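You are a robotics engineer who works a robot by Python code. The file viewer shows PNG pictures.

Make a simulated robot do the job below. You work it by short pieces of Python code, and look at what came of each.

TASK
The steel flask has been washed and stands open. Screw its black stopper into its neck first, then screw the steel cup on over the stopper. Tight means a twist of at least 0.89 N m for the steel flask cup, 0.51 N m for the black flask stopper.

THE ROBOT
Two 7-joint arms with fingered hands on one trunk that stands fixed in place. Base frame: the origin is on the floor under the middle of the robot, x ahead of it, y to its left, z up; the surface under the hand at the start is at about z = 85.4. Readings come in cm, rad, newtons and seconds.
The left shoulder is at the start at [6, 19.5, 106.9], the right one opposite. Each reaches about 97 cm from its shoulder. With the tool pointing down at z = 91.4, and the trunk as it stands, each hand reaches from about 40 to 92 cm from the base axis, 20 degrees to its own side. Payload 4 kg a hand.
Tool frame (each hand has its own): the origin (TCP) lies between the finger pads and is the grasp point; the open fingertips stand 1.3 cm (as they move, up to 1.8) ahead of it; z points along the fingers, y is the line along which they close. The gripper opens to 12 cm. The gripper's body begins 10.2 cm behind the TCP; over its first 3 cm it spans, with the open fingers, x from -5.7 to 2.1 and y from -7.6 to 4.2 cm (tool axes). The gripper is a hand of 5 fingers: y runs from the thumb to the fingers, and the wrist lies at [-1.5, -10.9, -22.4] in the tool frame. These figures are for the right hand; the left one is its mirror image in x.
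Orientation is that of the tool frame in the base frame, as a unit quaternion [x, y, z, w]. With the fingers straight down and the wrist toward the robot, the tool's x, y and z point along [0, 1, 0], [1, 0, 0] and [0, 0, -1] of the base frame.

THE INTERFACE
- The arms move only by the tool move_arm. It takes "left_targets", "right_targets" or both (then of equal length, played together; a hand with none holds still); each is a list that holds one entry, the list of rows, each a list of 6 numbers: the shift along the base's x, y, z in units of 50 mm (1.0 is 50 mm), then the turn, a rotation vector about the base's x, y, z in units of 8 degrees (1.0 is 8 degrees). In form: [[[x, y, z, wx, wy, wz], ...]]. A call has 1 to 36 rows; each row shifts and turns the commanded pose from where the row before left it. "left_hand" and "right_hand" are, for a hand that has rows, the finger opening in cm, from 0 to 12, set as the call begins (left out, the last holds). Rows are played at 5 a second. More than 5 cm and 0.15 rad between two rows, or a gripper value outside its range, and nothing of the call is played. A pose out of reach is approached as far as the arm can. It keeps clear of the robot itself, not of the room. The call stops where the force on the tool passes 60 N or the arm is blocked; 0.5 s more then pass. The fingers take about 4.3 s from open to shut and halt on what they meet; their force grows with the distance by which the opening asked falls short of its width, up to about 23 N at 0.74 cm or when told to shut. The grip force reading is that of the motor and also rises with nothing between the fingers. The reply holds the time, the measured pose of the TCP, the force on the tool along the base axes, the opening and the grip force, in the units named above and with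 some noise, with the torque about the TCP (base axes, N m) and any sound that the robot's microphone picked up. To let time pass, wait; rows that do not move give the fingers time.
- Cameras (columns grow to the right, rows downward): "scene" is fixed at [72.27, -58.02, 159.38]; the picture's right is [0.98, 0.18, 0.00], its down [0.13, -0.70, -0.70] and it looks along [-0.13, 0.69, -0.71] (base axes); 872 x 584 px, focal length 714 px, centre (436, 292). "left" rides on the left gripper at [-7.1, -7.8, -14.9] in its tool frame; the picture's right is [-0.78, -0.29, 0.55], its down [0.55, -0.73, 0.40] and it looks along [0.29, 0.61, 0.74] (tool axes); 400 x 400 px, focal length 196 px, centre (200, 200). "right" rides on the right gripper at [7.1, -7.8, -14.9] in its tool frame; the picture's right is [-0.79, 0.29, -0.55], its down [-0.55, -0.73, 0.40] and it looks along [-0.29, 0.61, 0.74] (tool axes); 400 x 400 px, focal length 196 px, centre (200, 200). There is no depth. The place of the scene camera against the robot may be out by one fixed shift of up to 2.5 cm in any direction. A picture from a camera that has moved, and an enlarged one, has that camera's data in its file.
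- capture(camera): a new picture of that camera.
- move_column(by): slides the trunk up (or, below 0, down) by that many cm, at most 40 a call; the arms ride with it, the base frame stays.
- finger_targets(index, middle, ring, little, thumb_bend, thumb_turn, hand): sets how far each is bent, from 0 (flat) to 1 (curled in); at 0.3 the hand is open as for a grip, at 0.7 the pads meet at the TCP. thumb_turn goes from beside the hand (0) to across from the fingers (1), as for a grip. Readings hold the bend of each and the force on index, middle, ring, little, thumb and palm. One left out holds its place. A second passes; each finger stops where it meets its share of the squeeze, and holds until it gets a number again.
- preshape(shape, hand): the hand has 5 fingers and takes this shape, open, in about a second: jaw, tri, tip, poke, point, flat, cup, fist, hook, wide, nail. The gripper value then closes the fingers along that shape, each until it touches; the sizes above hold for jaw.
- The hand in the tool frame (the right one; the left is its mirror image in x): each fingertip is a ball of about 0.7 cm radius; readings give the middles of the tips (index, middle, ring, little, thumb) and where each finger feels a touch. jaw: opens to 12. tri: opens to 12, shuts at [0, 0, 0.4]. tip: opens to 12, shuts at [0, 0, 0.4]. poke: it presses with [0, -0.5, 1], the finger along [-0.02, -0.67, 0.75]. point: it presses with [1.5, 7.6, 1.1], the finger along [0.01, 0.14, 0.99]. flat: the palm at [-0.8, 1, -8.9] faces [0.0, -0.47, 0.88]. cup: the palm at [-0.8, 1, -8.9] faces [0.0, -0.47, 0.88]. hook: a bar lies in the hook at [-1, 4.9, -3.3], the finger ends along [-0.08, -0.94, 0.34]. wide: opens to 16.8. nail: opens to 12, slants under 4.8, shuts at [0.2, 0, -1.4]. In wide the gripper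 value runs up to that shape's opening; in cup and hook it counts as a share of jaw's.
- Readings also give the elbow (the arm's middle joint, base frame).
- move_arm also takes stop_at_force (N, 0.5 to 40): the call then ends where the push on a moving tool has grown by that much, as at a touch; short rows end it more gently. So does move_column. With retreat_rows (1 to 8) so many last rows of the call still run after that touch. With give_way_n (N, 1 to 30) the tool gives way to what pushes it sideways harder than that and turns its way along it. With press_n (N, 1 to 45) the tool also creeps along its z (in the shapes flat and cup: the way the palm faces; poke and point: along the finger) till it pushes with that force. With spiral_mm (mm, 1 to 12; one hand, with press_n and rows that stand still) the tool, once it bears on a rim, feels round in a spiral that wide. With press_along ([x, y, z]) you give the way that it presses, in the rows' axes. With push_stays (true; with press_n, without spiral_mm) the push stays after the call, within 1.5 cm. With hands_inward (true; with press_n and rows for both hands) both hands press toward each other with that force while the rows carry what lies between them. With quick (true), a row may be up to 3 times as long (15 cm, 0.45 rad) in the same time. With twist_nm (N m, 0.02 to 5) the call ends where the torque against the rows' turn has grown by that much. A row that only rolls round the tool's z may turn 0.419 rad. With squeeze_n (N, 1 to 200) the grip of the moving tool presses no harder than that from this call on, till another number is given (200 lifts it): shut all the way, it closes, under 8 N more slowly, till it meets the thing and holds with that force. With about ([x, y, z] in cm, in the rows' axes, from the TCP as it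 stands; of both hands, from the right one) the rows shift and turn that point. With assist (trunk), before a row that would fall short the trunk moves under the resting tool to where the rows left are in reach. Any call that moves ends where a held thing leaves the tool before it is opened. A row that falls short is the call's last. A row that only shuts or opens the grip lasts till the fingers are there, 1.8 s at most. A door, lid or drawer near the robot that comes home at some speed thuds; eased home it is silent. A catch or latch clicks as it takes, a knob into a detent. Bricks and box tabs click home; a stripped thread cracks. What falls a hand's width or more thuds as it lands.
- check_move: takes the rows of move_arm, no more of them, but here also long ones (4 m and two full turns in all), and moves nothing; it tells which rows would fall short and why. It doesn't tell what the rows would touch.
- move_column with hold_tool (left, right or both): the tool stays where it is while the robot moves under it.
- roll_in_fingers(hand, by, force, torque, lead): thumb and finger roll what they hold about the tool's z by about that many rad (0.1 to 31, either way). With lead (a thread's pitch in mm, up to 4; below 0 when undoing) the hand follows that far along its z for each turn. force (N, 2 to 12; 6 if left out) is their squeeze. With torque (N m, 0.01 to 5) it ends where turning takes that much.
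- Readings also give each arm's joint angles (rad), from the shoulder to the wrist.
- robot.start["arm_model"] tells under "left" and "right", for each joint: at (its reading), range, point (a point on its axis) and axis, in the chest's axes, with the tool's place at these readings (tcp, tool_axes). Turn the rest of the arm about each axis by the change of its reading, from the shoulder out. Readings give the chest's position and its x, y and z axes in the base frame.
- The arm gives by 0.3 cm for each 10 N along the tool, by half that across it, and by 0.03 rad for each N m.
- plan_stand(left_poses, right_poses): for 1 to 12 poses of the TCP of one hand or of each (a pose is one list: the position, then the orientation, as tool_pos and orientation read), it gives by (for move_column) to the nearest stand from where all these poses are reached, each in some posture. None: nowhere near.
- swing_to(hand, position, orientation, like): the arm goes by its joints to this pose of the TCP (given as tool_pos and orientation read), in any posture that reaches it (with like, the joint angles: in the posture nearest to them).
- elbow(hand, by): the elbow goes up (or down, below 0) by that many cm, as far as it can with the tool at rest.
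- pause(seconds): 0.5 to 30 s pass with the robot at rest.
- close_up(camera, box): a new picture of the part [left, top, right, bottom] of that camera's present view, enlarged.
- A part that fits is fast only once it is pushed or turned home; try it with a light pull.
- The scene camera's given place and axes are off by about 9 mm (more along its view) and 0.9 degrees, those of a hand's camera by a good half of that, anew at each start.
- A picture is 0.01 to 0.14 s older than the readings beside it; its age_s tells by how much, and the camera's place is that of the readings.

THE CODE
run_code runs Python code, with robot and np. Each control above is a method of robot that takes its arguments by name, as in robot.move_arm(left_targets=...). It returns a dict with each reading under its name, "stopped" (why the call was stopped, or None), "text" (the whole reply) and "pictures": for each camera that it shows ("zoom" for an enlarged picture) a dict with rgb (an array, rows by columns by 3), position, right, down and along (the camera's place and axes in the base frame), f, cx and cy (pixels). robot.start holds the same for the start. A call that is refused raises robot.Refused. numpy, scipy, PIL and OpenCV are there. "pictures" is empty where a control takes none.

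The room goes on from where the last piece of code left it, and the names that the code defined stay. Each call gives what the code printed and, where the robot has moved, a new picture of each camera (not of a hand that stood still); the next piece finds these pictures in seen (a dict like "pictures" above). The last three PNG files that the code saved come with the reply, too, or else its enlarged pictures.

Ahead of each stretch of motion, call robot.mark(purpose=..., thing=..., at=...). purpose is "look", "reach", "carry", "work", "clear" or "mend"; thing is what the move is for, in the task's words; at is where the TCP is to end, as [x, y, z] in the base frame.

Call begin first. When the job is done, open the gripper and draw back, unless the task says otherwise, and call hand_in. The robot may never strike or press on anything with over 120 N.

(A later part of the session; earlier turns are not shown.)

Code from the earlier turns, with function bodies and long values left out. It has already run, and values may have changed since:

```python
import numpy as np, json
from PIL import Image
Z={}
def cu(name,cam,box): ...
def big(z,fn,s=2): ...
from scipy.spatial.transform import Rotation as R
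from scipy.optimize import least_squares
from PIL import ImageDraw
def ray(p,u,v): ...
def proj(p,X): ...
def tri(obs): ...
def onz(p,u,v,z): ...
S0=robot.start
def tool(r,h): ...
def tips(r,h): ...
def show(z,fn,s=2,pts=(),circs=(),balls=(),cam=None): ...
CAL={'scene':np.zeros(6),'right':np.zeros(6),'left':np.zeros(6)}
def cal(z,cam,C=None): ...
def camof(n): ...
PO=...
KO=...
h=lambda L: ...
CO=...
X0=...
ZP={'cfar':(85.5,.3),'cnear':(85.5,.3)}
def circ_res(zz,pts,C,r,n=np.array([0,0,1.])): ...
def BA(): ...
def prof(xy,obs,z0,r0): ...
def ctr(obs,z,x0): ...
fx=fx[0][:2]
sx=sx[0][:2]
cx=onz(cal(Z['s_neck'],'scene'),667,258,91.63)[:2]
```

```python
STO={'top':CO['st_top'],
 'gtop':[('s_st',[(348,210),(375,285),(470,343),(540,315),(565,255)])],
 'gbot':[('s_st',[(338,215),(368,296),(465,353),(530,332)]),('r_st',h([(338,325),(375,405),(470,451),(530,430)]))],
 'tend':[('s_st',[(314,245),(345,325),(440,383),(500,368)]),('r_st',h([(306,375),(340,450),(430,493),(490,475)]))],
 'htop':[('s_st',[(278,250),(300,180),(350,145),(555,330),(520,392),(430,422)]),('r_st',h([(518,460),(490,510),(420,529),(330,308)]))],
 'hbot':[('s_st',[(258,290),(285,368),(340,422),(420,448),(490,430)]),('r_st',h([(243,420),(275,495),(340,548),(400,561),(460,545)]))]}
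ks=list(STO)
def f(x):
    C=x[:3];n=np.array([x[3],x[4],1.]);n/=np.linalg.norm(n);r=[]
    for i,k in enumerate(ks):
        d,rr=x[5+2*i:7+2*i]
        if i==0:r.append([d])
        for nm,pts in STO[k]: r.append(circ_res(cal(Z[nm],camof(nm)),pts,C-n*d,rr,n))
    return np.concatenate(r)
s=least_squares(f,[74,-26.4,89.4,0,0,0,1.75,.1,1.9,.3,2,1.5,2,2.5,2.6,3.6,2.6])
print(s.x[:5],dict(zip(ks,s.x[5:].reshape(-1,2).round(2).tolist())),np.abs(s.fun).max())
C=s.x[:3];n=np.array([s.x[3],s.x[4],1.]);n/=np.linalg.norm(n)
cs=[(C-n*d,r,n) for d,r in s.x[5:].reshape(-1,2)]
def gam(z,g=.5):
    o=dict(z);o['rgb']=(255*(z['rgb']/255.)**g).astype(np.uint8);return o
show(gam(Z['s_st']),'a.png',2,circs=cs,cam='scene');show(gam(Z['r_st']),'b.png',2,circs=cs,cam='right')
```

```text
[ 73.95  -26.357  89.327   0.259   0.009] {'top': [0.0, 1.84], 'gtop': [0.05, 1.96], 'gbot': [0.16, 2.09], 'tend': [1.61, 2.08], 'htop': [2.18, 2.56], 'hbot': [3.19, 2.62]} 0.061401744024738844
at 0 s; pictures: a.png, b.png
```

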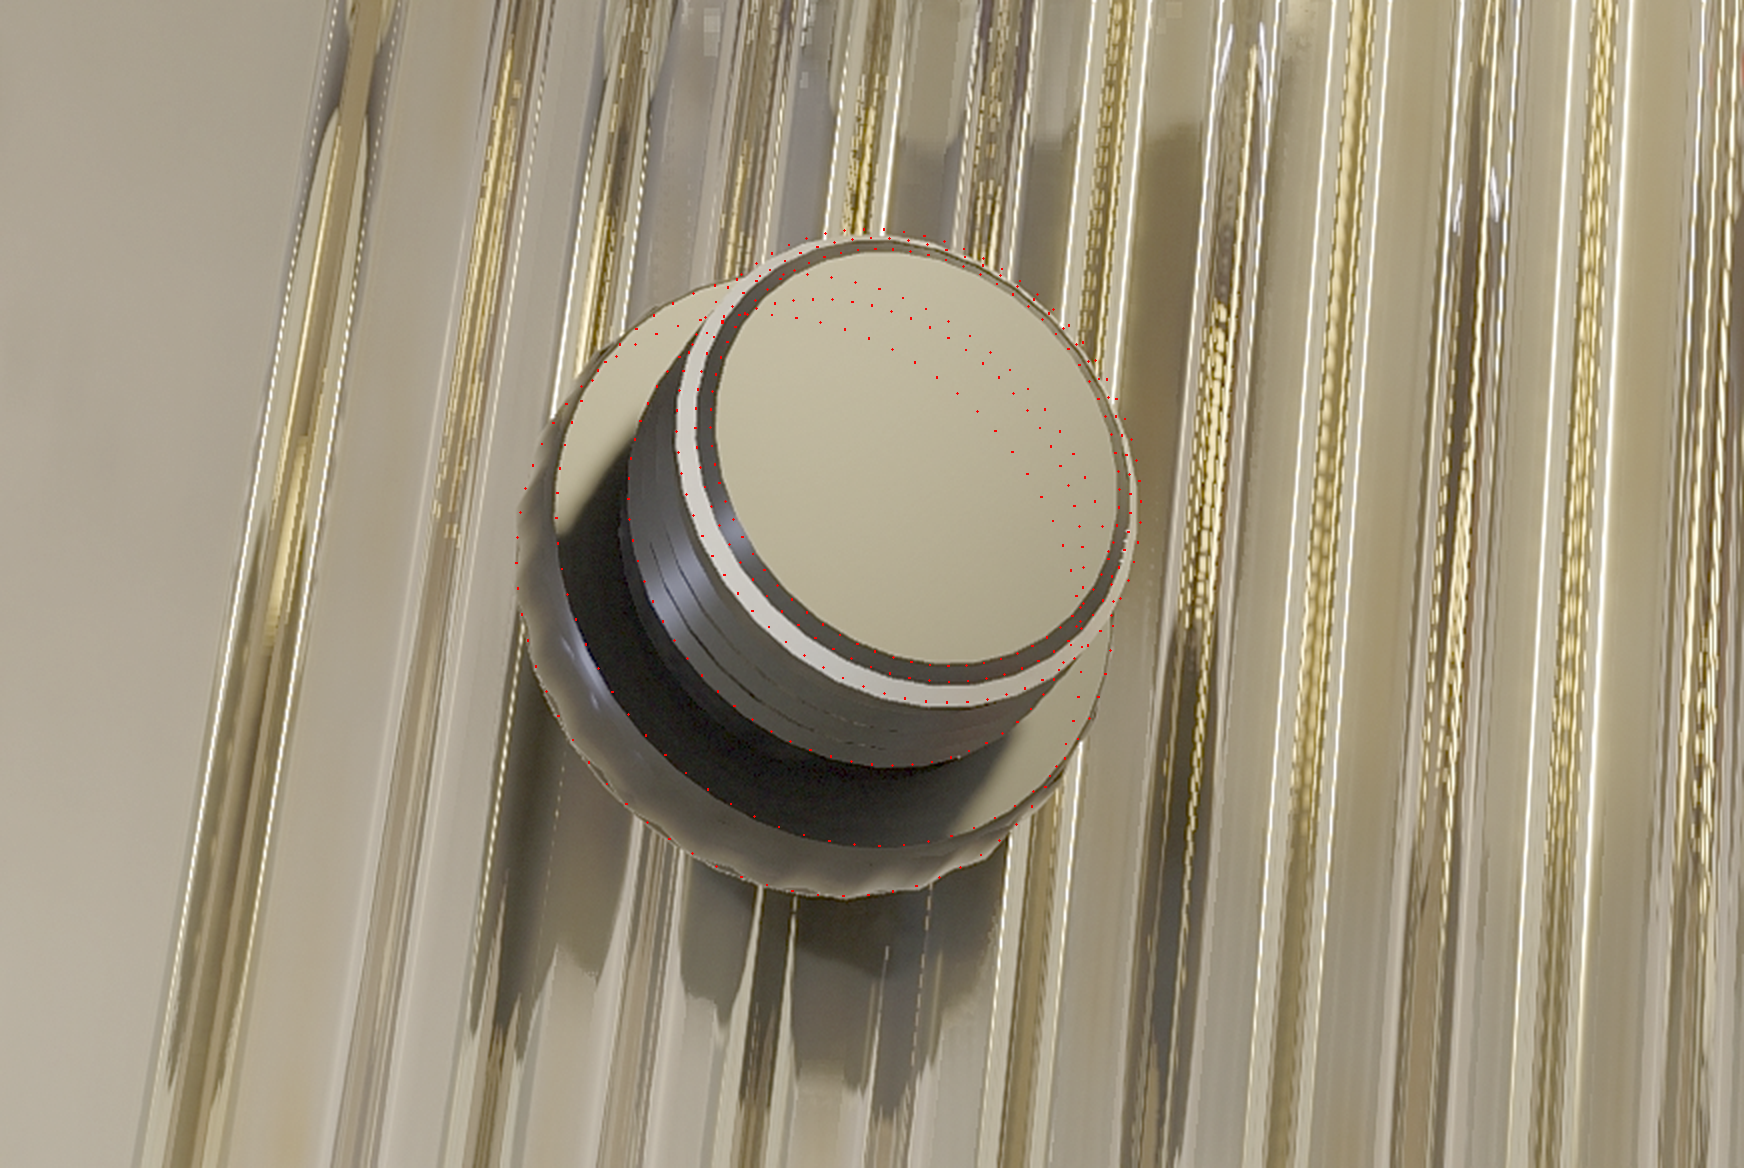

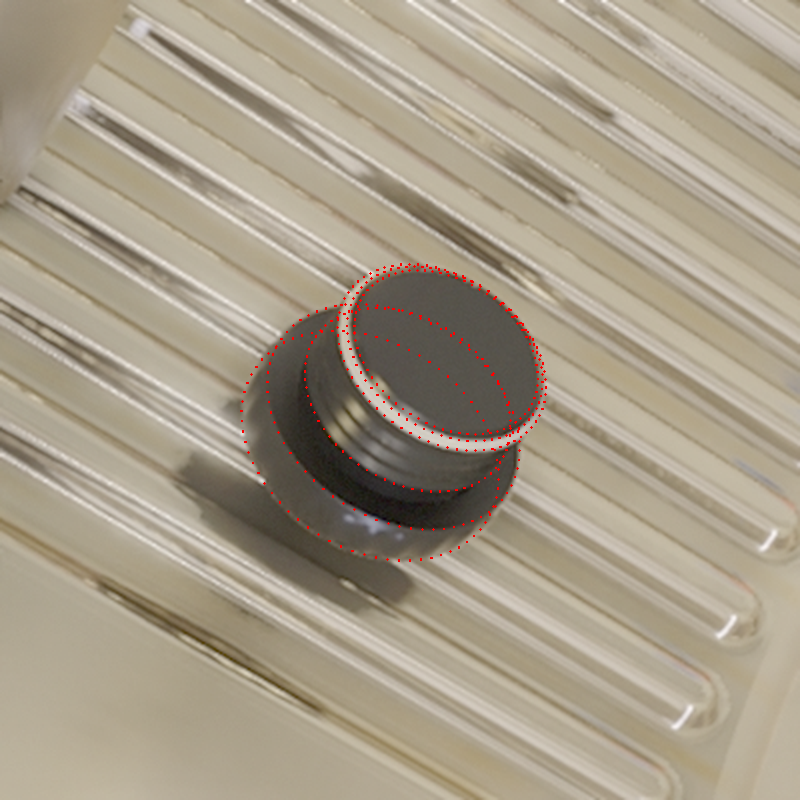

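```python
ST_C,ST_N=C.copy(),n.copy()
AM=S0['arm_model']
def fk(hand,q,chest=np.array([0.14,-0.04,106.89])):
    m=AM[hand];Rm=np.eye(3);t=np.zeros(3);P=[]
    for i in range(7):
        p=np.array(m['point'][i]);a=np.array(m['axis'][i]);a=a/np.linalg.norm(a)
        P.append(Rm@p+t+chest)
        Ri=R.from_rotvec(a*(q[i]-m['at'][i])).as_matrix()
        t=t+Rm@(p-Ri@p);Rm=Rm@Ri
    return Rm@np.array(m['tcp'])+t+chest,R.from_matrix(Rm@np.array(m['tool_axes']).T),np.array(P)
def ik(hand,p,Q,dz=0,q0=None,w=.02):
    m=AM[hand];q0=np.array(m['at'] if q0 is None else q0);lo,hi=np.array(m['range']).T
    ch=np.array([0.14,-0.04,106.89+dz])
    def f(q):
        a,b,_=fk(hand,q,ch);return np.concatenate([a-p,20*(b*Q.inv()).as_rotvec(),w*(q-q0)])
    s=least_squares(f,np.clip(q0,lo+.06,hi-.06),bounds=(lo+.05,hi-.05),max_nfev=60)
    return s.x,np.linalg.norm(s.fun[:6])
DOWN=R.from_matrix(np.array([[0,1,0],[1,0,0],[0,0,-1.]]).T)
def Rz(d):return R.from_euler('z',d,degrees=True)
def Ry(d):return R.from_euler('y',d,degrees=True)
def Rx(d):return R.from_euler('x',d,degrees=True)
for e in (0.035,.3,.5,.8,1.2):
    q=list(AM['right']['at']);q[3]=e;P=fk('right',q)[2];print(e,np.linalg.norm(P[5]-P[1]))
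def wd(hand,p,Q,dz):
    s=1 if hand=='left' else -1
    return np.linalg.norm(np.array(p)+Q.apply([1.5*s,-10.9,-22.4])-np.array([6,19.5*s,106.9+dz]))
for hand in('left','right'):
    for dz in (0,9.5):
        print(hand,dz,[(y,round(wd(hand,[74.4,-14.9,109],Rz(y)*DOWN,dz),1)) for y in range(-105,106,15)])
print('cup',[(hd,dz,y,round(wd(hd,[82.1,-2,89.5],Rz(y)*DOWN,dz),1)) for hd in('left','right') for dz in(0,9.5) for y in(-30,0,30,60)])
print('stopper',[(y,round(wd('right',[73.8,-26.4,88.8],Ry(14.5)*Rz(y)*DOWN,0),1)) for y in(-30,0,30,60)])
```

```text
0.035 71.08411397673397
0.3 71.69842658111462
0.5 71.33490252936112
0.8 69.46509917252949
1.2 64.57566971927412
left 0 [(-105, np.float64(80.4)), (-90, np.float64(77.7)), (-75, np.float64(75.1)), (-60, np.float64(72.9)), (-45, np.float64(71.2)), (-30, np.float64(70.2)), (-15, np.float64(70.0)), (0, np.float64(70.6)), (15, np.float64(72.0)), (30, np.float64(74.0)), (45, np.float64(76.4)), (60, np.float64(79.1)), (75, np.float64(81.8)), (90, np.float64(84.4)), (105, np.float64(86.7))]
left 9.5 [(-105, np.float64(78.1)), (-90, np.float64(75.3)), (-75, np.float64(72.6)), (-60, np.float64(70.3)), (-45, np.float64(68.5)), (-30, np.float64(67.5)), (-15, np.float64(67.3)), (0, np.float64(67.9)), (15, np.float64(69.3)), (30, np.float64(71.4)), (45, np.float64(73.9)), (60, np.float64(76.7)), (75, np.float64(79.5)), (90, np.float64(82.2)), (105, np.float64(84.5))]
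right 0 [(-105, np.float64(75.6)), (-90, np.float64(72.9)), (-75, np.float64(70.2)), (-60, np.float64(67.7)), (-45, np.float64(65.4)), (-30, np.float64(63.8)), (-15, np.float64(62.8)), (0, np.float64(62.6)), (15, np.float64(63.2)), (30, np.float64(64.6)), (45, np.float64(66.6)), (60, np.float64(69.0)), (75, np.float64(71.6)), (90, np.float64(74.3)), (105, np.float64(76.9))]
right 9.5 [(-105, np.float64(73.0)), (-90, np.float64(70.3)), (-75, np.float64(67.5)), (-60, np.float64(64.8)), (-45, np.float64(62.5)), (-30, np.float64(60.7)), (-15, np.float64(59.7)), (0, np.float64(59.5)), (15, np.float64(60.2)), (30, np.float64(61.6)), (45, np.float64(63.7)), (60, np.float64(66.2)), (75, np.float64(69.0)), (90, np.float64(71.8)), (105, np.float64(74.4))]
cup [('left', 0, -30, np.float64(69.2)), ('left', 0, 0, np.float64(68.4)), ('left', 0, 30, np.float64(70.9)), ('left', 0, 60, np.float64(75.8)), ('left', 9.5, -30, np.float64(69.2)), ('left', 9.5, 0, np.float64(68.3)), ('left', 9.5, 30, np.float64(70.9)), ('left', 9.5, 60, np.float64(75.8)), ('right', 0, -30, np.float64(69.6)), ('right', 0, 0, np.float64(67.3)), ('right', 0, 30, np.float64(68.4)), ('right', 0, 60, np.float64(72.5)), ('right', 9.5, -30, np.float64(69.5)), ('right', 9.5, 0, np.float64(67.3)), ('right', 9.5, 30, np.float64(68.4)), ('right', 9.5, 60, np.float64(72.5))]
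stopper [(-30, np.float64(63.9)), (0, np.float64(63.7)), (30, np.float64(66.7)), (60, np.float64(71.6))]
at 0 s; pictures: none, as the robot has not moved
```

```python
from scipy.spatial.transform import Slerp, RotationSpline
from scipy.interpolate import PchipInterpolator, CubicSpline
LAST=S0
def A(*x):return np.array(x,float)
def path(way,n=None,step=3.0,rstep=.125,ease=True):
    P=np.array([w[0] for w in way],float);Q=R.concatenate([w[1] for w in way])
    seg=[max(np.linalg.norm(P[i+1]-P[i])/step,(Q[i+1]*Q[i].inv()).magnitude()/rstep,1e-3) for i in range(len(P)-1)]
    T=np.r_[0,np.cumsum(seg)]
    if n is None:n=int(np.ceil(T[-1]))+(3 if ease else 0)
    v=np.ones(n)
    if ease and n>=5: v[0]=.35;v[1]=.7;v[-1]=.25;v[-2]=.5;v[-3]=.8
    s=np.r_[0,np.cumsum(v)]/v.sum()*T[-1];s[-1]=T[-1]
    pp=PchipInterpolator(T,P)(s);qq=Slerp(T,Q)(s)
    return pp,qq
def rows(pp,qq):
    return [[list(map(float,np.r_[(pp[i+1]-pp[i])/5,np.degrees((qq[i+1]*qq[i].inv()).as_rotvec())/8])) for i in range(len(pp)-1)]]
def rep(r,hands=('left','right')):
    global LAST;LAST=r
    print('t',r['t'],'stopped:',r['stopped'])
    for l in r['text'].split('\n'):
        if l.startswith(('t:','chest axes','trunk')):continue
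        if any(l.startswith(x) for x in('left_','right_') if x[:-1] not in hands):continue
        print('  ',l)
    return r
FL=A(74.37,-14.89);CUP=A(82.15,-1.95)
def handpts(hand,gap=12):
    g=gap/2+.7;L=[]
    for x in(.6,-1.1,-2.7,-4.3):
        for y,z in((g,.8),(g+1,-1.5),(g*.5+4.3,-4.5),(3.5,-9)):L.append((x*(1.0 if z>-3 else 1.1)+(.6 if z<-3 and x>0 else 0),y,z,1.0))
    for y,z in((-g,.5),(-g*.8-.6,-2.5),(-g*.5-1.8,-6)):L.append((0,y,z,1.))
    for x in(0.2,-3.6):
        for y,z in((1,-10.5),(-3,-11),(-5,-14)):L.append((x,y,z,2.3))
    L+=[(-1.5,-7,-17,3.8),(-1.5,-10.9,-22.4,5),(7.1,-7.8,-14.9,2.8)]
    L=np.array(L)
    if hand=='left':L[:,0]*=-1
    return L
def clear_flask(hand,pp,qq,gap=12,top=107.5):
    H=handpts(hand,gap);o=[]
    for p,q in zip(pp,qq):
        X=p+q.apply(H[:,:3]);dr=np.linalg.norm(X[:,:2]-FL,axis=1)-3.42;dz=X[:,2]-top
        d=np.where(dz>0,np.hypot(np.maximum(dr,0),dz),dr)-H[:,3];o.append(d.min())
    return np.round(o,1)
def align(a,b):
    a=a/np.linalg.norm(a);b=b/np.linalg.norm(b);v=np.cross(a,b);s=np.linalg.norm(v)
    return R.identity() if s<1e-9 else R.from_rotvec(v/s*np.arctan2(s,a@b))
Qg=align(A(0,0,1),ST_N)*Rz(28)*DOWN
Pg=ST_C-Qg.apply([-.2,0,0])
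pp,qq=path([tool(LAST,'right'),(A(68,-28.5,109),Ry(9)*Rz(22)*DOWN),(Pg+ST_N*6,Qg)])
print(len(pp),clear_flask('right',pp,qq,9),clear_flask('right',[Pg],[Qg],8))
pp2,qq2=path([(Pg+ST_N*6,Qg),(Pg,Qg)])
print(robot.check_move(right_targets=[rows(pp,qq)[0]+rows(pp2,qq2)[0]])['text'])
```

```text
17 [23.  22.1 20.2 17.7 15.3 12.9 10.8  8.9  7.5  6.5  5.8  5.3  5.3  5.4  5.3  5.3  5.2] [4.6]
every row is in reach
right fingertips at the last pose, as now bent (base frame): [[78.9, -22.5, 87.5], [79.7, -24.0, 87.3], [80.7, -25.4, 87.6], [81.9, -26.7, 89.2], [67.8, -29.3, 90.8]]
at 0 s; pictures: scene
```

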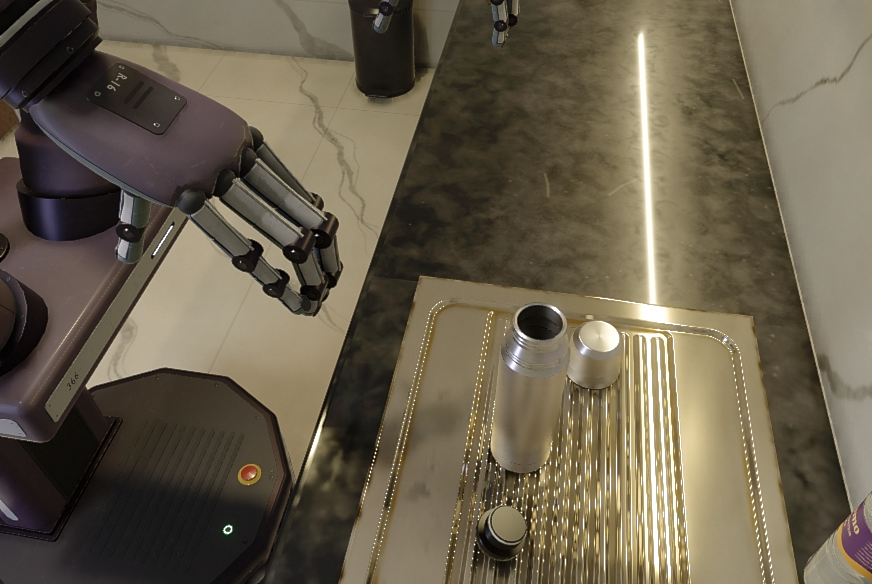

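```python
robot.mark(purpose="reach",thing="black flask stopper",at=list(map(float,Pg)))
r=rep(robot.preshape(shape="tri",hand="right"),('right',))
pp,qq=path([tool(LAST,'right'),(A(68,-28.5,109),Ry(9)*Rz(22)*DOWN),(Pg+ST_N*5,Qg)])
r=rep(robot.move_arm(right_targets=rows(pp,qq),right_hand=6.5),('right',))
print(pp[-1],qq[-1].as_quat())
```

```text
t 0.9 stopped: None
   right_tool_pos: [52.45, -28.18, 124.62]
   right_orientation: [0.707, 0.707, -0.001, 0.0]
   right_wrist_force: [-0.6, 1.1, -0.7]
   right_ft_torque: [0.01, 0.0, -0.03]
   right_finger_gap: 12.01
   right_grip_force: 0.0
   right_shape: tri
   right_bend: [0.3, 0.3, 0.92, 0.92, 0.3, 0.97]
   right_finger forces: [0.1, 0.0, 0.1, 0.0, 0.0, 0.0]
   right_fingertips: [[0.78, 6.66, 0.48], [-0.88, 6.71, 0.48], [-2.4, -1.03, -5.87], [-3.84, -1.12, -6.73], [0.03, -6.72, 0.15]]
   right_joint angles: [-0.082, -0.119, 0.176, 1.719, -0.496, 1.004, 0.298]
   right_elbow: [5.47, -31.07, 140.28]
   chest position: [0.14, -0.04, 106.89]
t 5.4 stopped: None
   right_tool_pos: [74.75, -26.06, 94.31]
   right_orientation: [0.511, 0.85, -0.066, -0.106]
   right_wrist_force: [0.4, 0.4, -0.5]
   right_ft_torque: [0.0, 0.02, 0.0]
   right_finger_gap: 6.56
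   right_grip_force: 0.0
   right_shape: tri
   right_bend: [0.48, 0.48, 0.95, 0.96, 0.48, 1.0]
   right_finger forces: [0.0, 0.1, 0.0, 0.1, 0.1, 0.0]
   right_fingertips: [[0.84, 4.0, 0.49], [-0.84, 3.98, 0.53], [-2.34, -1.03, -6.48], [-3.73, -1.14, -7.26], [-0.01, -4.1, 0.4]]
   right_joint angles: [0.131, 0.897, 0.227, 0.922, -0.26, 1.021, -0.424]
   right_elbow: [35.55, -28.82, 123.95]
   right joints allow a turn about the tool's z of: [1.745, -0.349]
   chest position: [0.31, -0.01, 106.85]
[ 75.115 -26.137  94.189] [ 0.511  0.85  -0.069 -0.106]
at 5 s; pictures: scene, right
```

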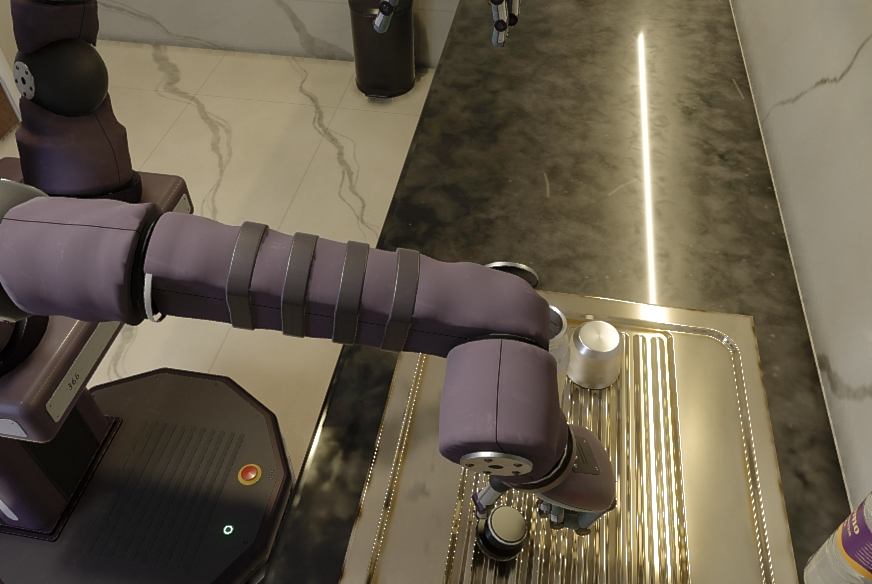

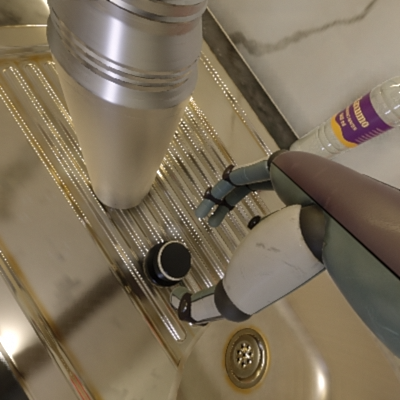

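```python
R1=LAST
show(gam(cu('r_st2','right',[120,190,250,320]),.7),'a.png',2,circs=cs,cam='right',balls=[(t,.7) for t in tips(LAST,'right')[[0,1,4]]])
show(gam(cu('s_st2','scene',[455,470,610,574]),.7),'b.png',1,circs=cs,cam='scene',balls=[(t,.7) for t in tips(LAST,'right')[[0,1,4]]])
FP=[(107.48,2.14),(107.38,2.54),(106.02,2.52),(104.83,2.96),(104.01,3.0),(103.34,3.38),(87.25,3.43),(85.43,3.42)]
def fcs(xy=None,dz=0):
    xy=FL if xy is None else xy
    return [(A(xy[0],xy[1],z+dz),r) for z,r in FP]
show(cu('r_fl2','right',[20,0,240,220]),'c.png',2,circs=fcs(),cam='right')
```

```text
at 5 s; pictures: a.png, b.png, c.png
```

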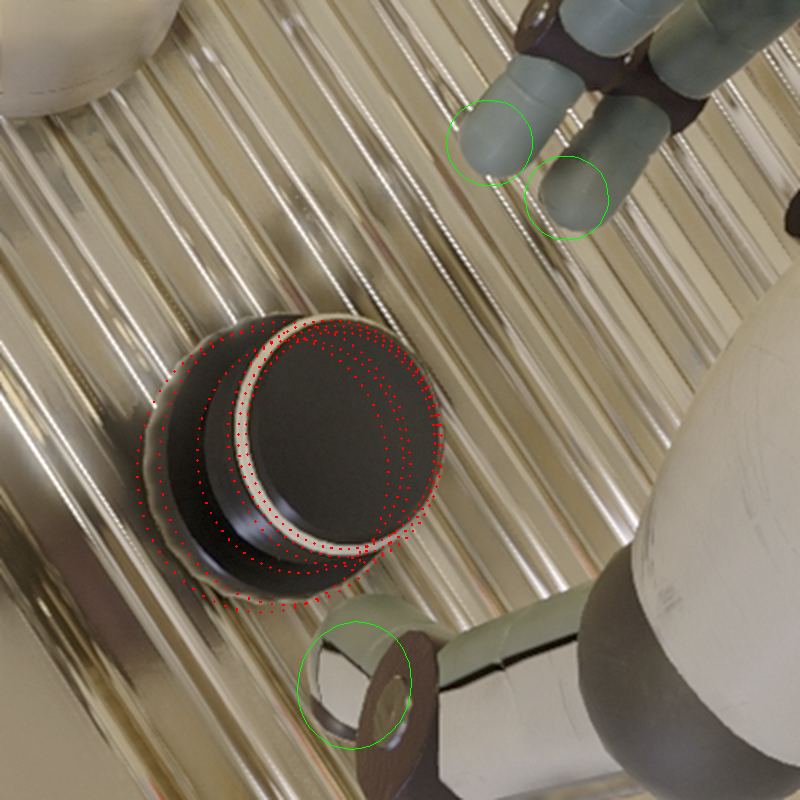

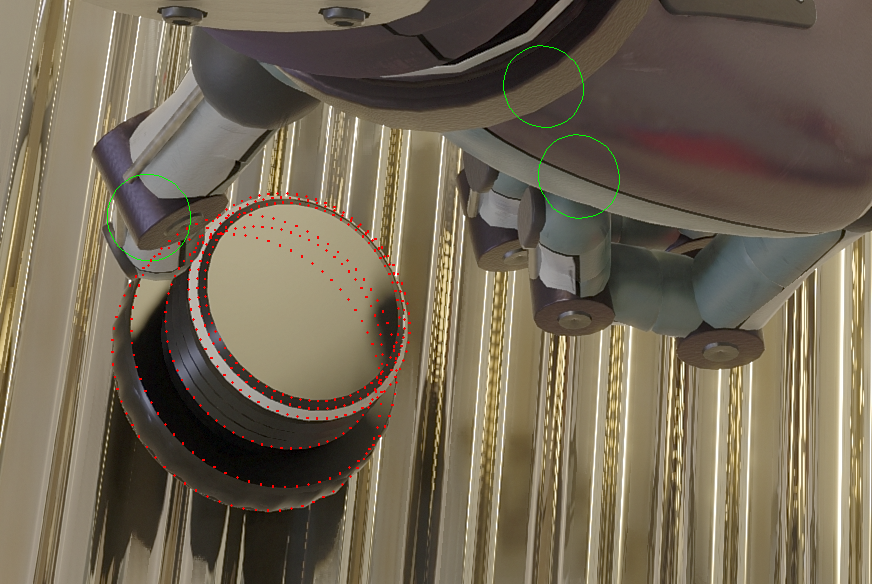

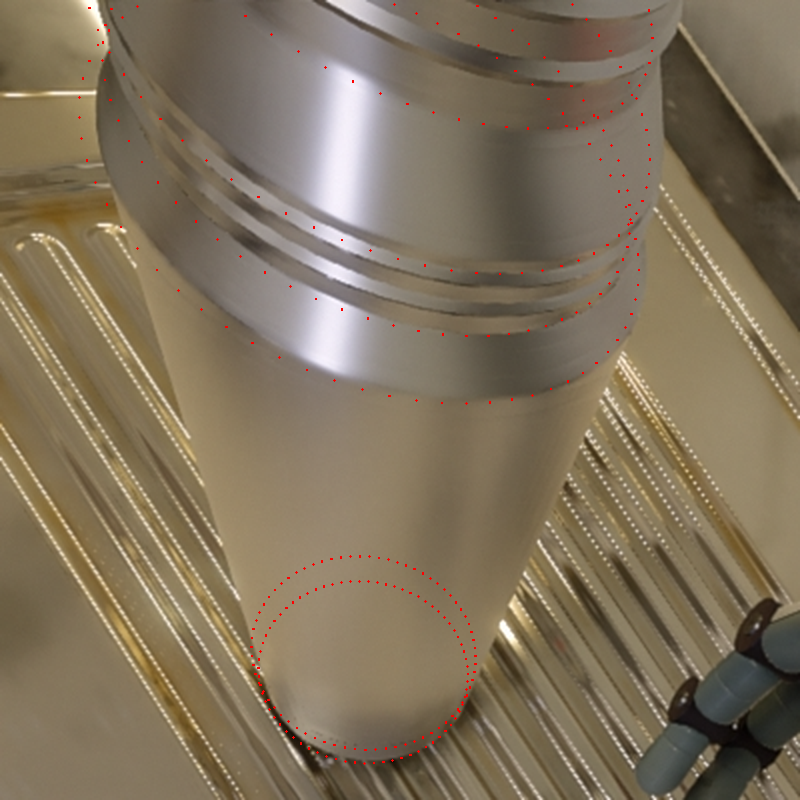

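```python
CMD={'right':(pp[-1].copy(),qq[-1]),'left':tool(S0,'left')}
Pg=ST_C-.35*ST_N
pp,qq=path([CMD['right'],(Pg,Qg)],n=6)
r=rep(robot.move_arm(right_targets=rows(pp,qq),stop_at_force=6),('right',))
CMD['right']=(pp[-1].copy(),qq[-1]);print(CMD['right'][0])
p,q=tool(r,'right');print('stopper end in tool',q.inv().apply(ST_C-p))
```

```text
t 8.1 stopped: None
   right_tool_pos: [73.45, -26.33, 88.99]
   right_orientation: [0.511, 0.85, -0.066, -0.106]
   right_wrist_force: [0.1, 0.0, -0.5]
   right_ft_torque: [-0.01, -0.05, 0.0]
   right_finger_gap: 6.56
   right_grip_force: 0.1
   right_shape: tri
   right_bend: [0.48, 0.48, 0.95, 0.96, 0.48, 1.0]
   right_finger forces: [0.1, 0.0, 0.0, 0.1, 0.1, 0.1]
   right_fingertips: [[0.84, 4.0, 0.49], [-0.84, 3.98, 0.53], [-2.34, -1.03, -6.48], [-3.73, -1.14, -7.26], [-0.01, -4.1, 0.4]]
   right_joint angles: [0.161, 0.894, 0.201, 1.063, -0.241, 0.88, -0.443]
   right_elbow: [35.77, -29.64, 123.78]
   right joints allow a turn about the tool's z of: [1.92, -0.524]
   chest position: [0.31, -0.01, 106.85]
[ 73.863 -26.36   88.989]
stopper end in tool [-0.214  0.341 -0.451]
at 8 s; pictures: scene, right
```

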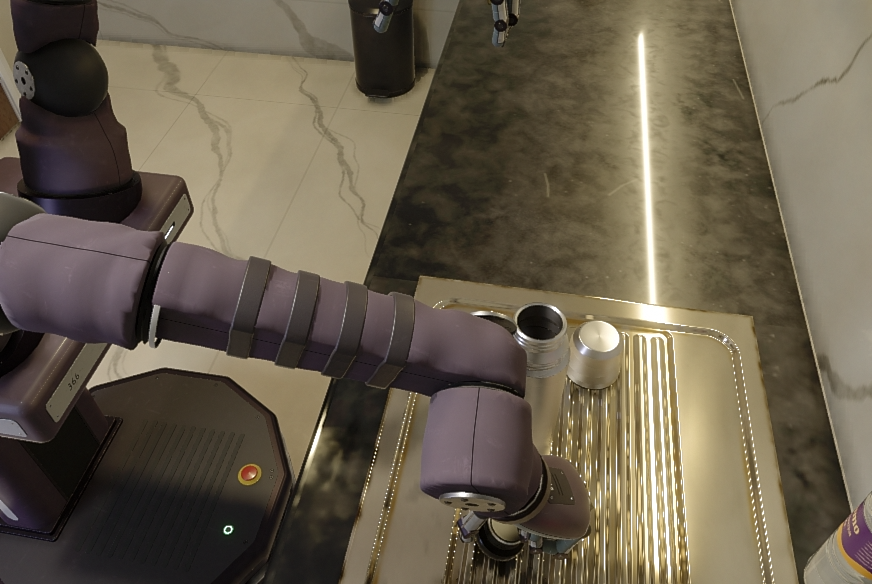

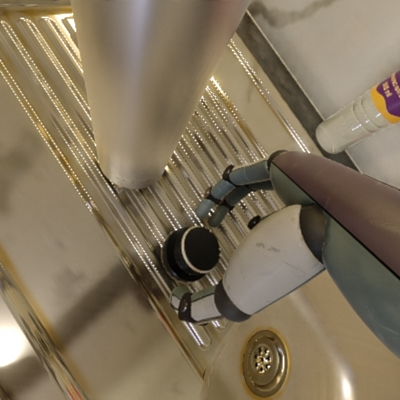

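```python
p,q=tool(LAST,'right');d=(Pg-p)/5
Z6=[0.]*6
r=rep(robot.move_arm(right_targets=[[list(map(float,d))+[0,0,0]]+[Z6]*7],right_hand=0,squeeze_n=10),('right',))
p,q=tool(r,'right');print('stopper end in tool',q.inv().apply(ST_C-p))
show(gam(cu('r_st3','right',[130,190,260,320]),.7),'a.png',2,circs=cs,cam='right',balls=[(t,.7) for t in tips(LAST,'right')[[0,1,4]]])
```

```text
t 10.4 stopped: None
   right_tool_pos: [73.95, -26.38, 89.17]
   right_orientation: [0.511, 0.85, -0.066, -0.106]
   right_wrist_force: [1.0, 0.2, 0.6]
   right_mean force: [0.09, -0.13, -0.04]
   right_ft_torque: [0.02, 0.01, -0.02]
   right_finger_gap: 3.0
   right_grip_force: 9.8
   right_shape: tri
   right_bend: [0.61, 0.62, 0.99, 1.0, 0.59, 1.0]
   right_finger forces: [5.8, 4.4, 0.0, 0.1, 9.8, 0.0]
   right_fingertips: [[0.85, 2.04, 0.47], [-0.88, 1.94, 0.48], [-2.48, -0.94, -7.49], [-3.6, -0.92, -7.94], [0.01, -2.83, 0.38]]
   right_touch: [[0.86, 1.65, 0.48], [-0.79, 1.47, 0.53], -, -, [0.02, -2.25, 0.39]]
   right_joint angles: [0.161, 0.909, 0.206, 1.03, -0.246, 0.895, -0.445]
   right_elbow: [35.46, -29.97, 122.79]
   right joints allow a turn about the tool's z of: [1.92, -0.524]
   chest position: [0.31, -0.01, 106.86]
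stopper end in tool [ 0.037 -0.024 -0.153]
at 10 s; pictures: scene, right, a.png
```

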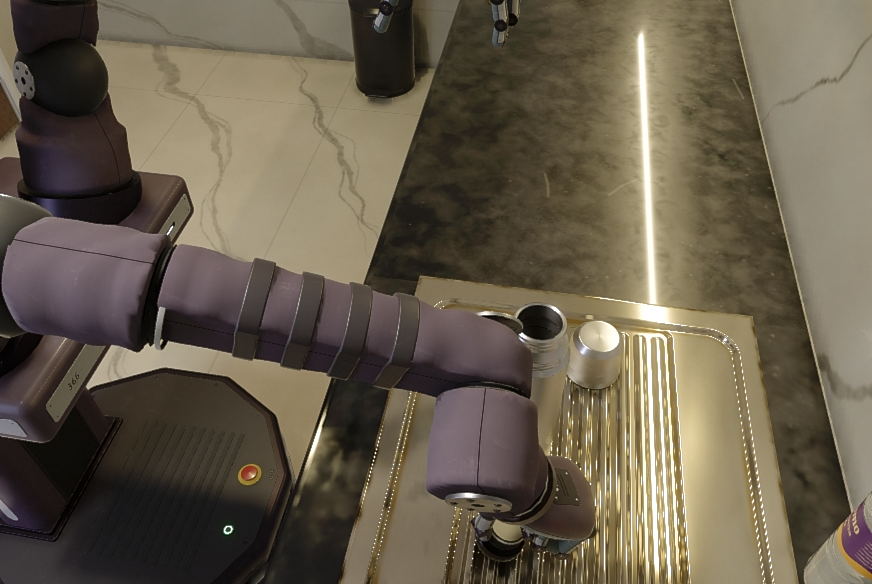

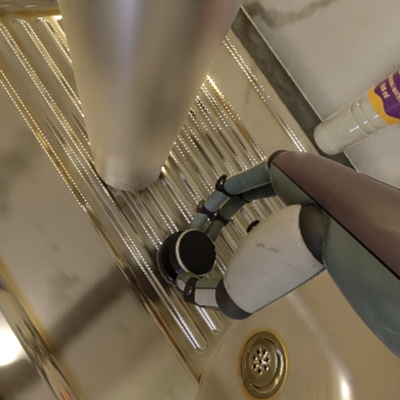

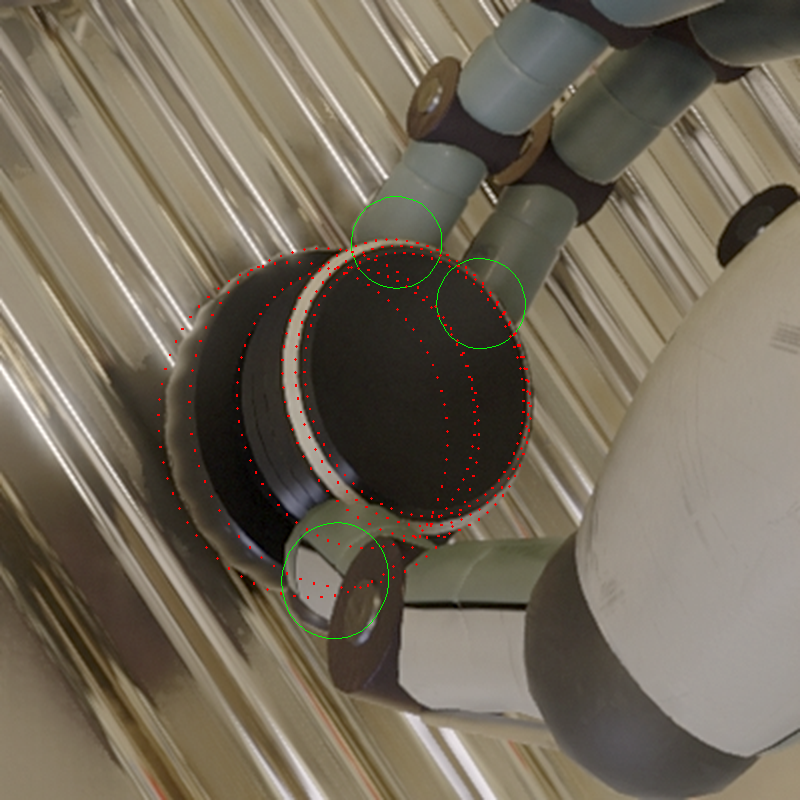

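```python
H=A(62,-11,118)
robot.mark(purpose="carry",thing="black flask stopper",at=list(H))
r=rep(robot.move_column(by=9.3))
QHR=Rx(90)*DOWN;QHL=Rx(-90)*DOWN
ppr,qqr=path([tool(r,'right'),(A(68,-24,111),Rx(40)*Rz(14)*DOWN),(H,QHR)],n=18)
ppl,qql=path([tool(r,'left'),(H+A(0,8,0),QHL)],n=18)
print(clear_flask('right',ppr,qqr,6))
print(np.abs(np.array(rows(ppr,qqr))).max(1),np.abs(np.array(rows(ppl,qql))).max(1))
print(robot.check_move(right_targets=rows(ppr,qqr),left_targets=rows(ppl,qql))['text'])
```

```text
t 12.0 stopped: None
   left_tool_pos: [59.58, 15.19, 129.27]
   left_orientation: [0.707, 0.707, -0.001, 0.0]
   left_wrist_force: [-0.4, 0.3, -0.5]
   left_ft_torque: [0.01, 0.02, 0.0]
   left_finger_gap: 11.96
   left_grip_force: 0.1
   left_shape: jaw
   left_bend: [0.3, 0.3, 0.3, 0.3, 0.3, 0.97]
   left_finger forces: [0.1, 0.0, 0.1, 0.1, 0.0, 0.1]
   left_fingertips: [[-0.58, 6.7, 0.47], [1.09, 6.73, 0.55], [2.77, 6.8, 0.0], [4.27, 6.99, -1.81], [-0.08, -6.71, 0.16]]
   left_joint angles: [-0.426, 0.134, 0.021, 1.707, -0.696, 0.916, 0.654]
   left_elbow: [13.37, 27.61, 149.74]
   right_tool_pos: [73.99, -26.37, 98.17]
   right_orientation: [0.511, 0.85, -0.066, -0.106]
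   right_wrist_force: [0.7, 0.0, 0.0]
   right_ft_torque: [-0.03, 0.02, -0.01]
   right_finger_gap: 3.0
   right_grip_force: 10.3
   right_shape: tri
   right_bend: [0.61, 0.62, 1.0, 1.0, 0.59, 1.0]
   right_finger forces: [5.7, 4.3, 0.0, 0.1, 10.0, 0.0]
   right_fingertips: [[0.85, 2.04, 0.47], [-0.88, 1.94, 0.48], [-2.4, -0.66, -7.79], [-3.83, -0.74, -8.42], [0.01, -2.83, 0.38]]
   right_touch: [[0.74, 1.62, 0.53], [-0.71, 1.44, 0.45], -, -, [0.05, -2.18, 0.45]]
   right_joint angles: [0.162, 0.913, 0.208, 1.028, -0.248, 0.897, -0.445]
   right_elbow: [35.88, -29.85, 132.24]
   chest position: [0.31, -0.08, 116.18]
[4.8 4.8 4.8 4.6 4.3 4.1 3.9 4.2 5.  5.5 5.5 5.1 4.7 4.8 5.2 5.8 5.6 5.5 5.4]
[[0.177 0.394 0.425 0.731 0.192 0.323]] [[0.031 0.233 0.144 0.721 0.001 0.001]]
every row is in reach
left fingertips at the last pose, as now bent (base frame): [[68.6, -3.5, 118.8], [68.6, -3.5, 117.1], [68.7, -3.0, 115.5], [68.8, -1.2, 114.0], [55.2, -3.2, 118.3]]
right fingertips at the last pose, as now bent (base frame): [[63.9, -10.5, 119.1], [63.9, -10.5, 117.3], [61.3, -18.8, 115.8], [61.2, -19.4, 114.4], [59.1, -10.6, 118.2]]
at 12 s; pictures: scene, right, left
```

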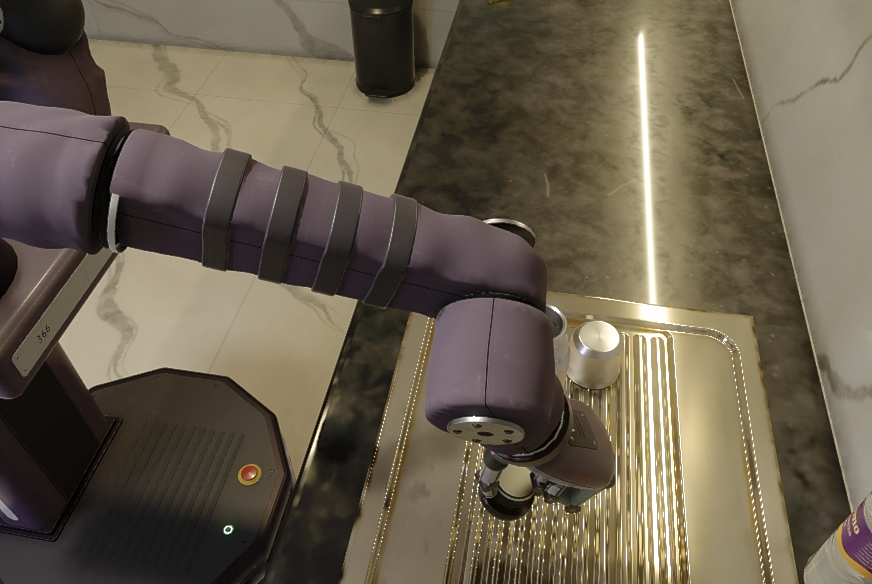

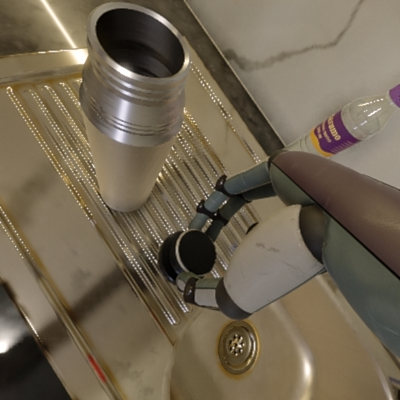

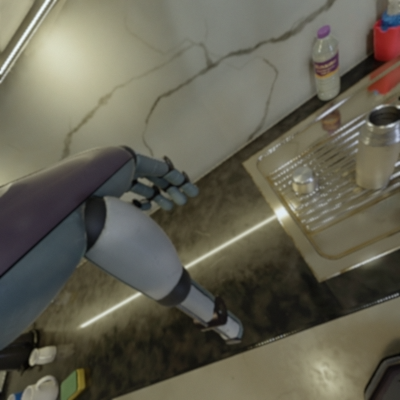

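```python
R2=LAST
show(cu('r_neck3','right',[70,0,210,140]),'a.png',2,circs=fcs()[:2],cam='right')
show(cu('l_neck3','left',[345,95,400,150]),'b.png',2,circs=fcs()[:2],cam='left')
show(gam(cu('r_st4','right',[140,200,240,300]),.6),'c.png',2)
cu('l_dr3','left',[245,145,395,295]);
```

```text
at 12 s; pictures: a.png, b.png, c.png
```

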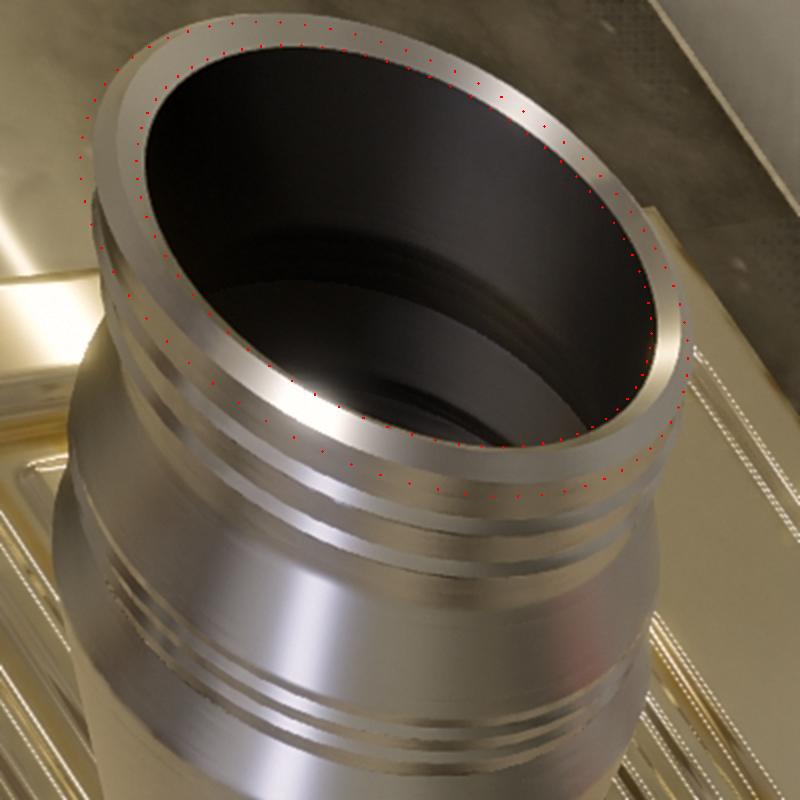

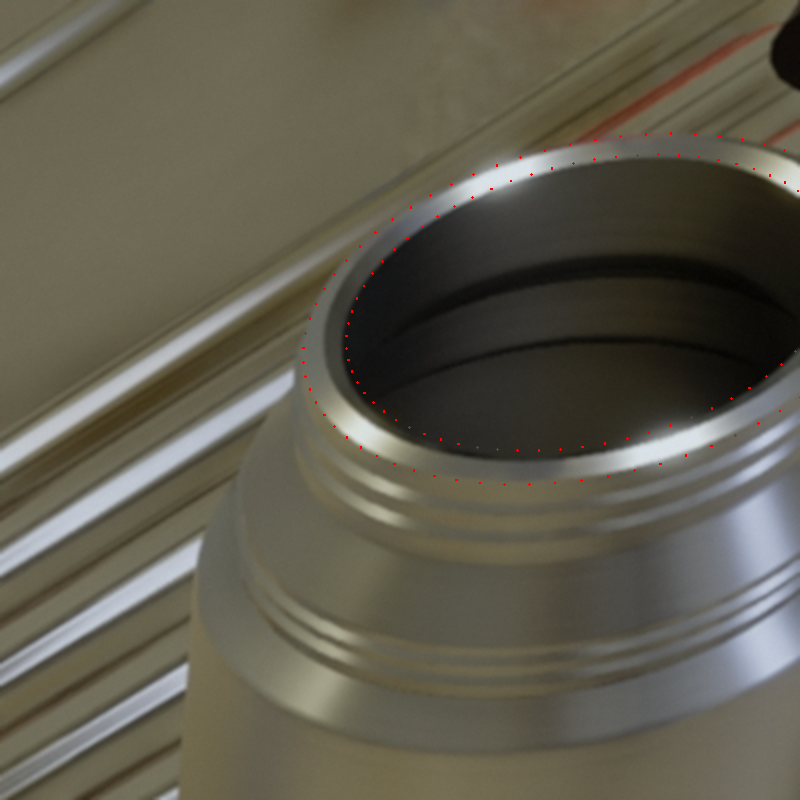

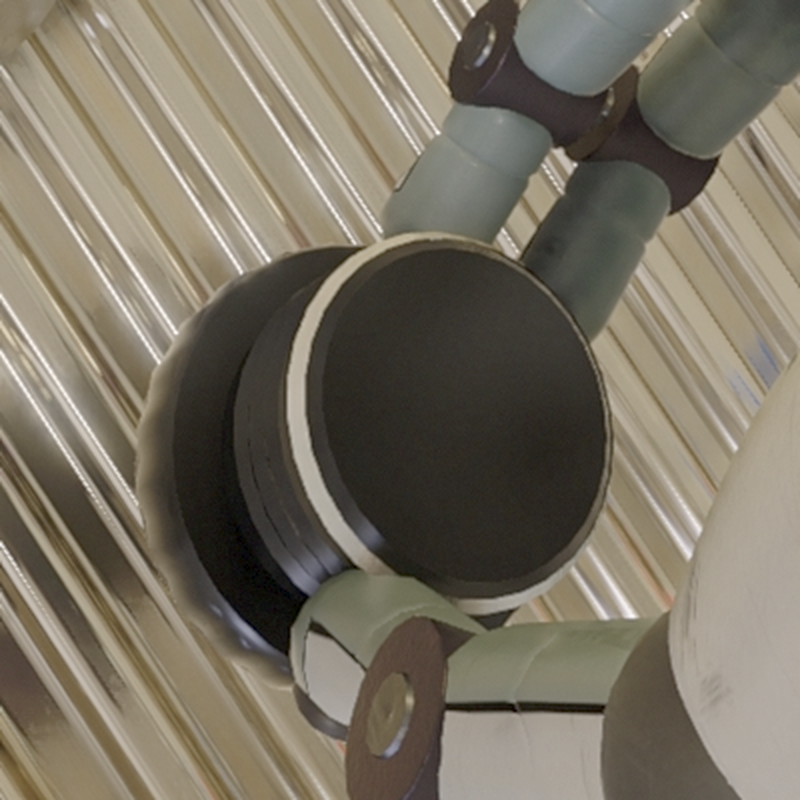

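```python
def st(r,hand):
    global LAST;LAST=r
    g=lambda k:r.get(hand+'_'+k)
    p,q=tool(r,hand);z=q.apply([0,0,1]);y=q.apply([0,1,0])
    print(f"t={r['t']} stop={r['stopped']} {hand} pos={p} z={z} yaw={np.degrees(np.arctan2(y[1],y[0])):.1f}")
    print('   F',g('wrist_force'),'mean',g('mean force'),'T',g('ft_torque'),'gap',g('finger_gap'),'ff',g('finger forces'))
    for l in r['text'].split('\n'):
        if not l.startswith(('t:','chest','trunk','left_','right_')) and l.strip():print('   >',l)
robot.mark(purpose="carry",thing="black flask stopper",at=list(H))
r=robot.preshape(shape="tri",hand="left");LAST=r
ppr,qqr=path([tool(r,'right'),(A(68,-24,111),Rx(40)*Rz(14)*DOWN),(H,QHR)],n=17)
ppl,qql=path([tool(r,'left'),(H+A(0,8,0),QHL)],n=17)
r=rep(robot.move_arm(right_targets=rows(ppr,qqr),left_targets=rows(ppl,qql),left_hand=7.2))
```

```text
t 14.8 stopped: stopped in row 7 (right hand): the held thing left the tool; the commanded pose is now the measured one
   left_tool_pos: [60.37, 8.79, 125.4]
   left_orientation: [0.679, 0.682, -0.192, 0.191]
   left_wrist_force: [0.7, -0.3, -0.3]
   left_ft_torque: [0.0, 0.02, 0.0]
   left_finger_gap: 7.19
   left_grip_force: 0.0
   left_shape: tri
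   left_bend: [0.46, 0.46, 0.95, 0.96, 0.46, 1.0]
   left_finger forces: [0.0, 0.1, 0.0, 0.0, 0.1, 0.0]
   left_fingertips: [[-0.91, 4.33, 0.56], [0.93, 4.3, 0.48], [2.37, -1.0, -6.54], [3.72, -1.11, -7.3], [0.07, -4.37, 0.45]]
   left_joint angles: [-0.262, 0.136, 0.061, 1.775, -0.093, 0.56, 0.449]
   left_elbow: [14.28, 28.76, 149.23]
   right_tool_pos: [69.23, -24.76, 109.0]
   right_orientation: [0.57, 0.777, 0.191, -0.188]
   right_wrist_force: [-0.7, -0.5, -0.7]
   right_ft_torque: [0.01, 0.01, -0.01]
   right_finger_gap: 0.21
   right_grip_force: 0.1
   right_shape: tri
   right_bend: [0.7, 0.7, 0.95, 0.96, 0.68, 1.0]
   right_finger forces: [0.0, 0.0, 0.1, 0.0, 0.0, 0.1]
   right_fingertips: [[0.8, 0.7, 0.46], [-0.94, 0.61, 0.51], [-2.47, -1.0, -6.54], [-3.73, -1.12, -7.34], [0.0, -0.97, 0.4]]
   right_joint angles: [0.475, 0.602, 0.449, 1.33, 0.244, 0.759, -0.524]
   right_elbow: [27.04, -37.01, 138.68]
   left joints allow a turn about the tool's z of: [2.443, -2.094]
   right joints allow a turn about the tool's z of: [2.269, -1.222]
   chest position: [0.29, -0.1, 116.18]
   heard: thud
   stopped in row 7 (right hand): the held thing left the tool; the commanded pose is now the measured one
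at 15 s; pictures: scene, right, left
```

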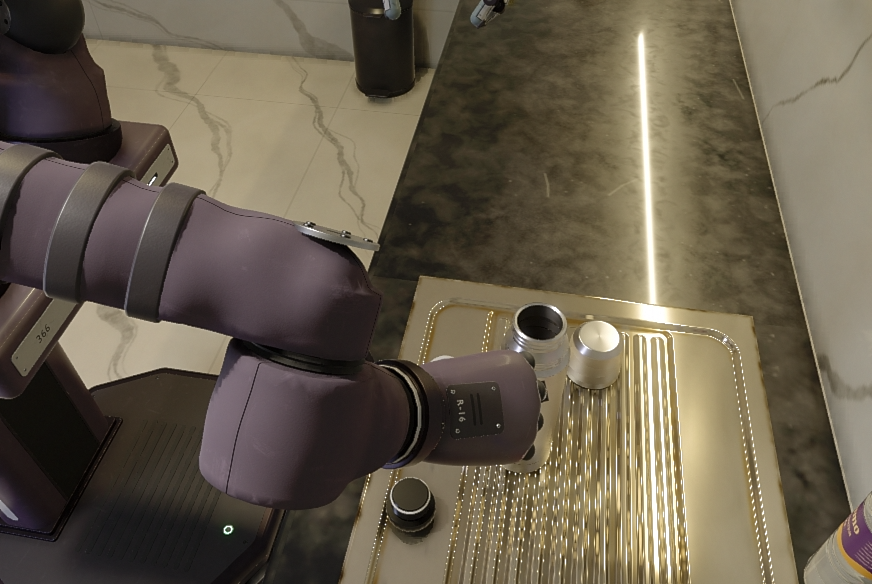

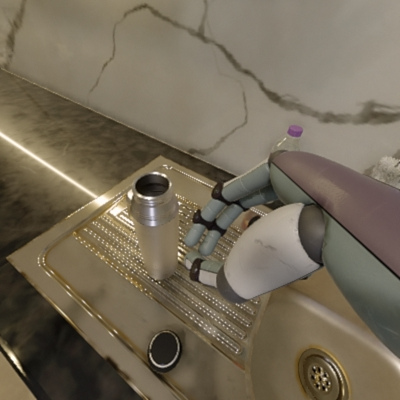

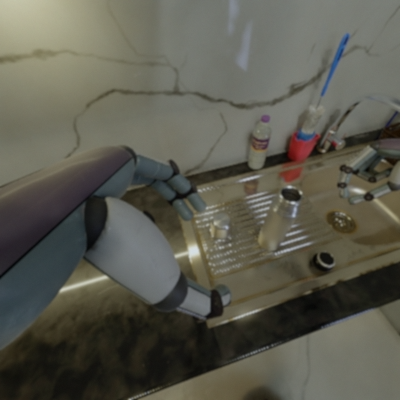

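```python
R3=LAST
show(gam(cu('s_st5','scene',[362,462,462,552]),.6),'a.png',1)
show(gam(cu('r_st5','right',[130,315,200,385]),.6),'b.png',2)
show(gam(cu('l_st5','left',[300,238,346,284]),.6),'c.png',2)
```

```text
at 15 s; pictures: a.png, b.png, c.png
```

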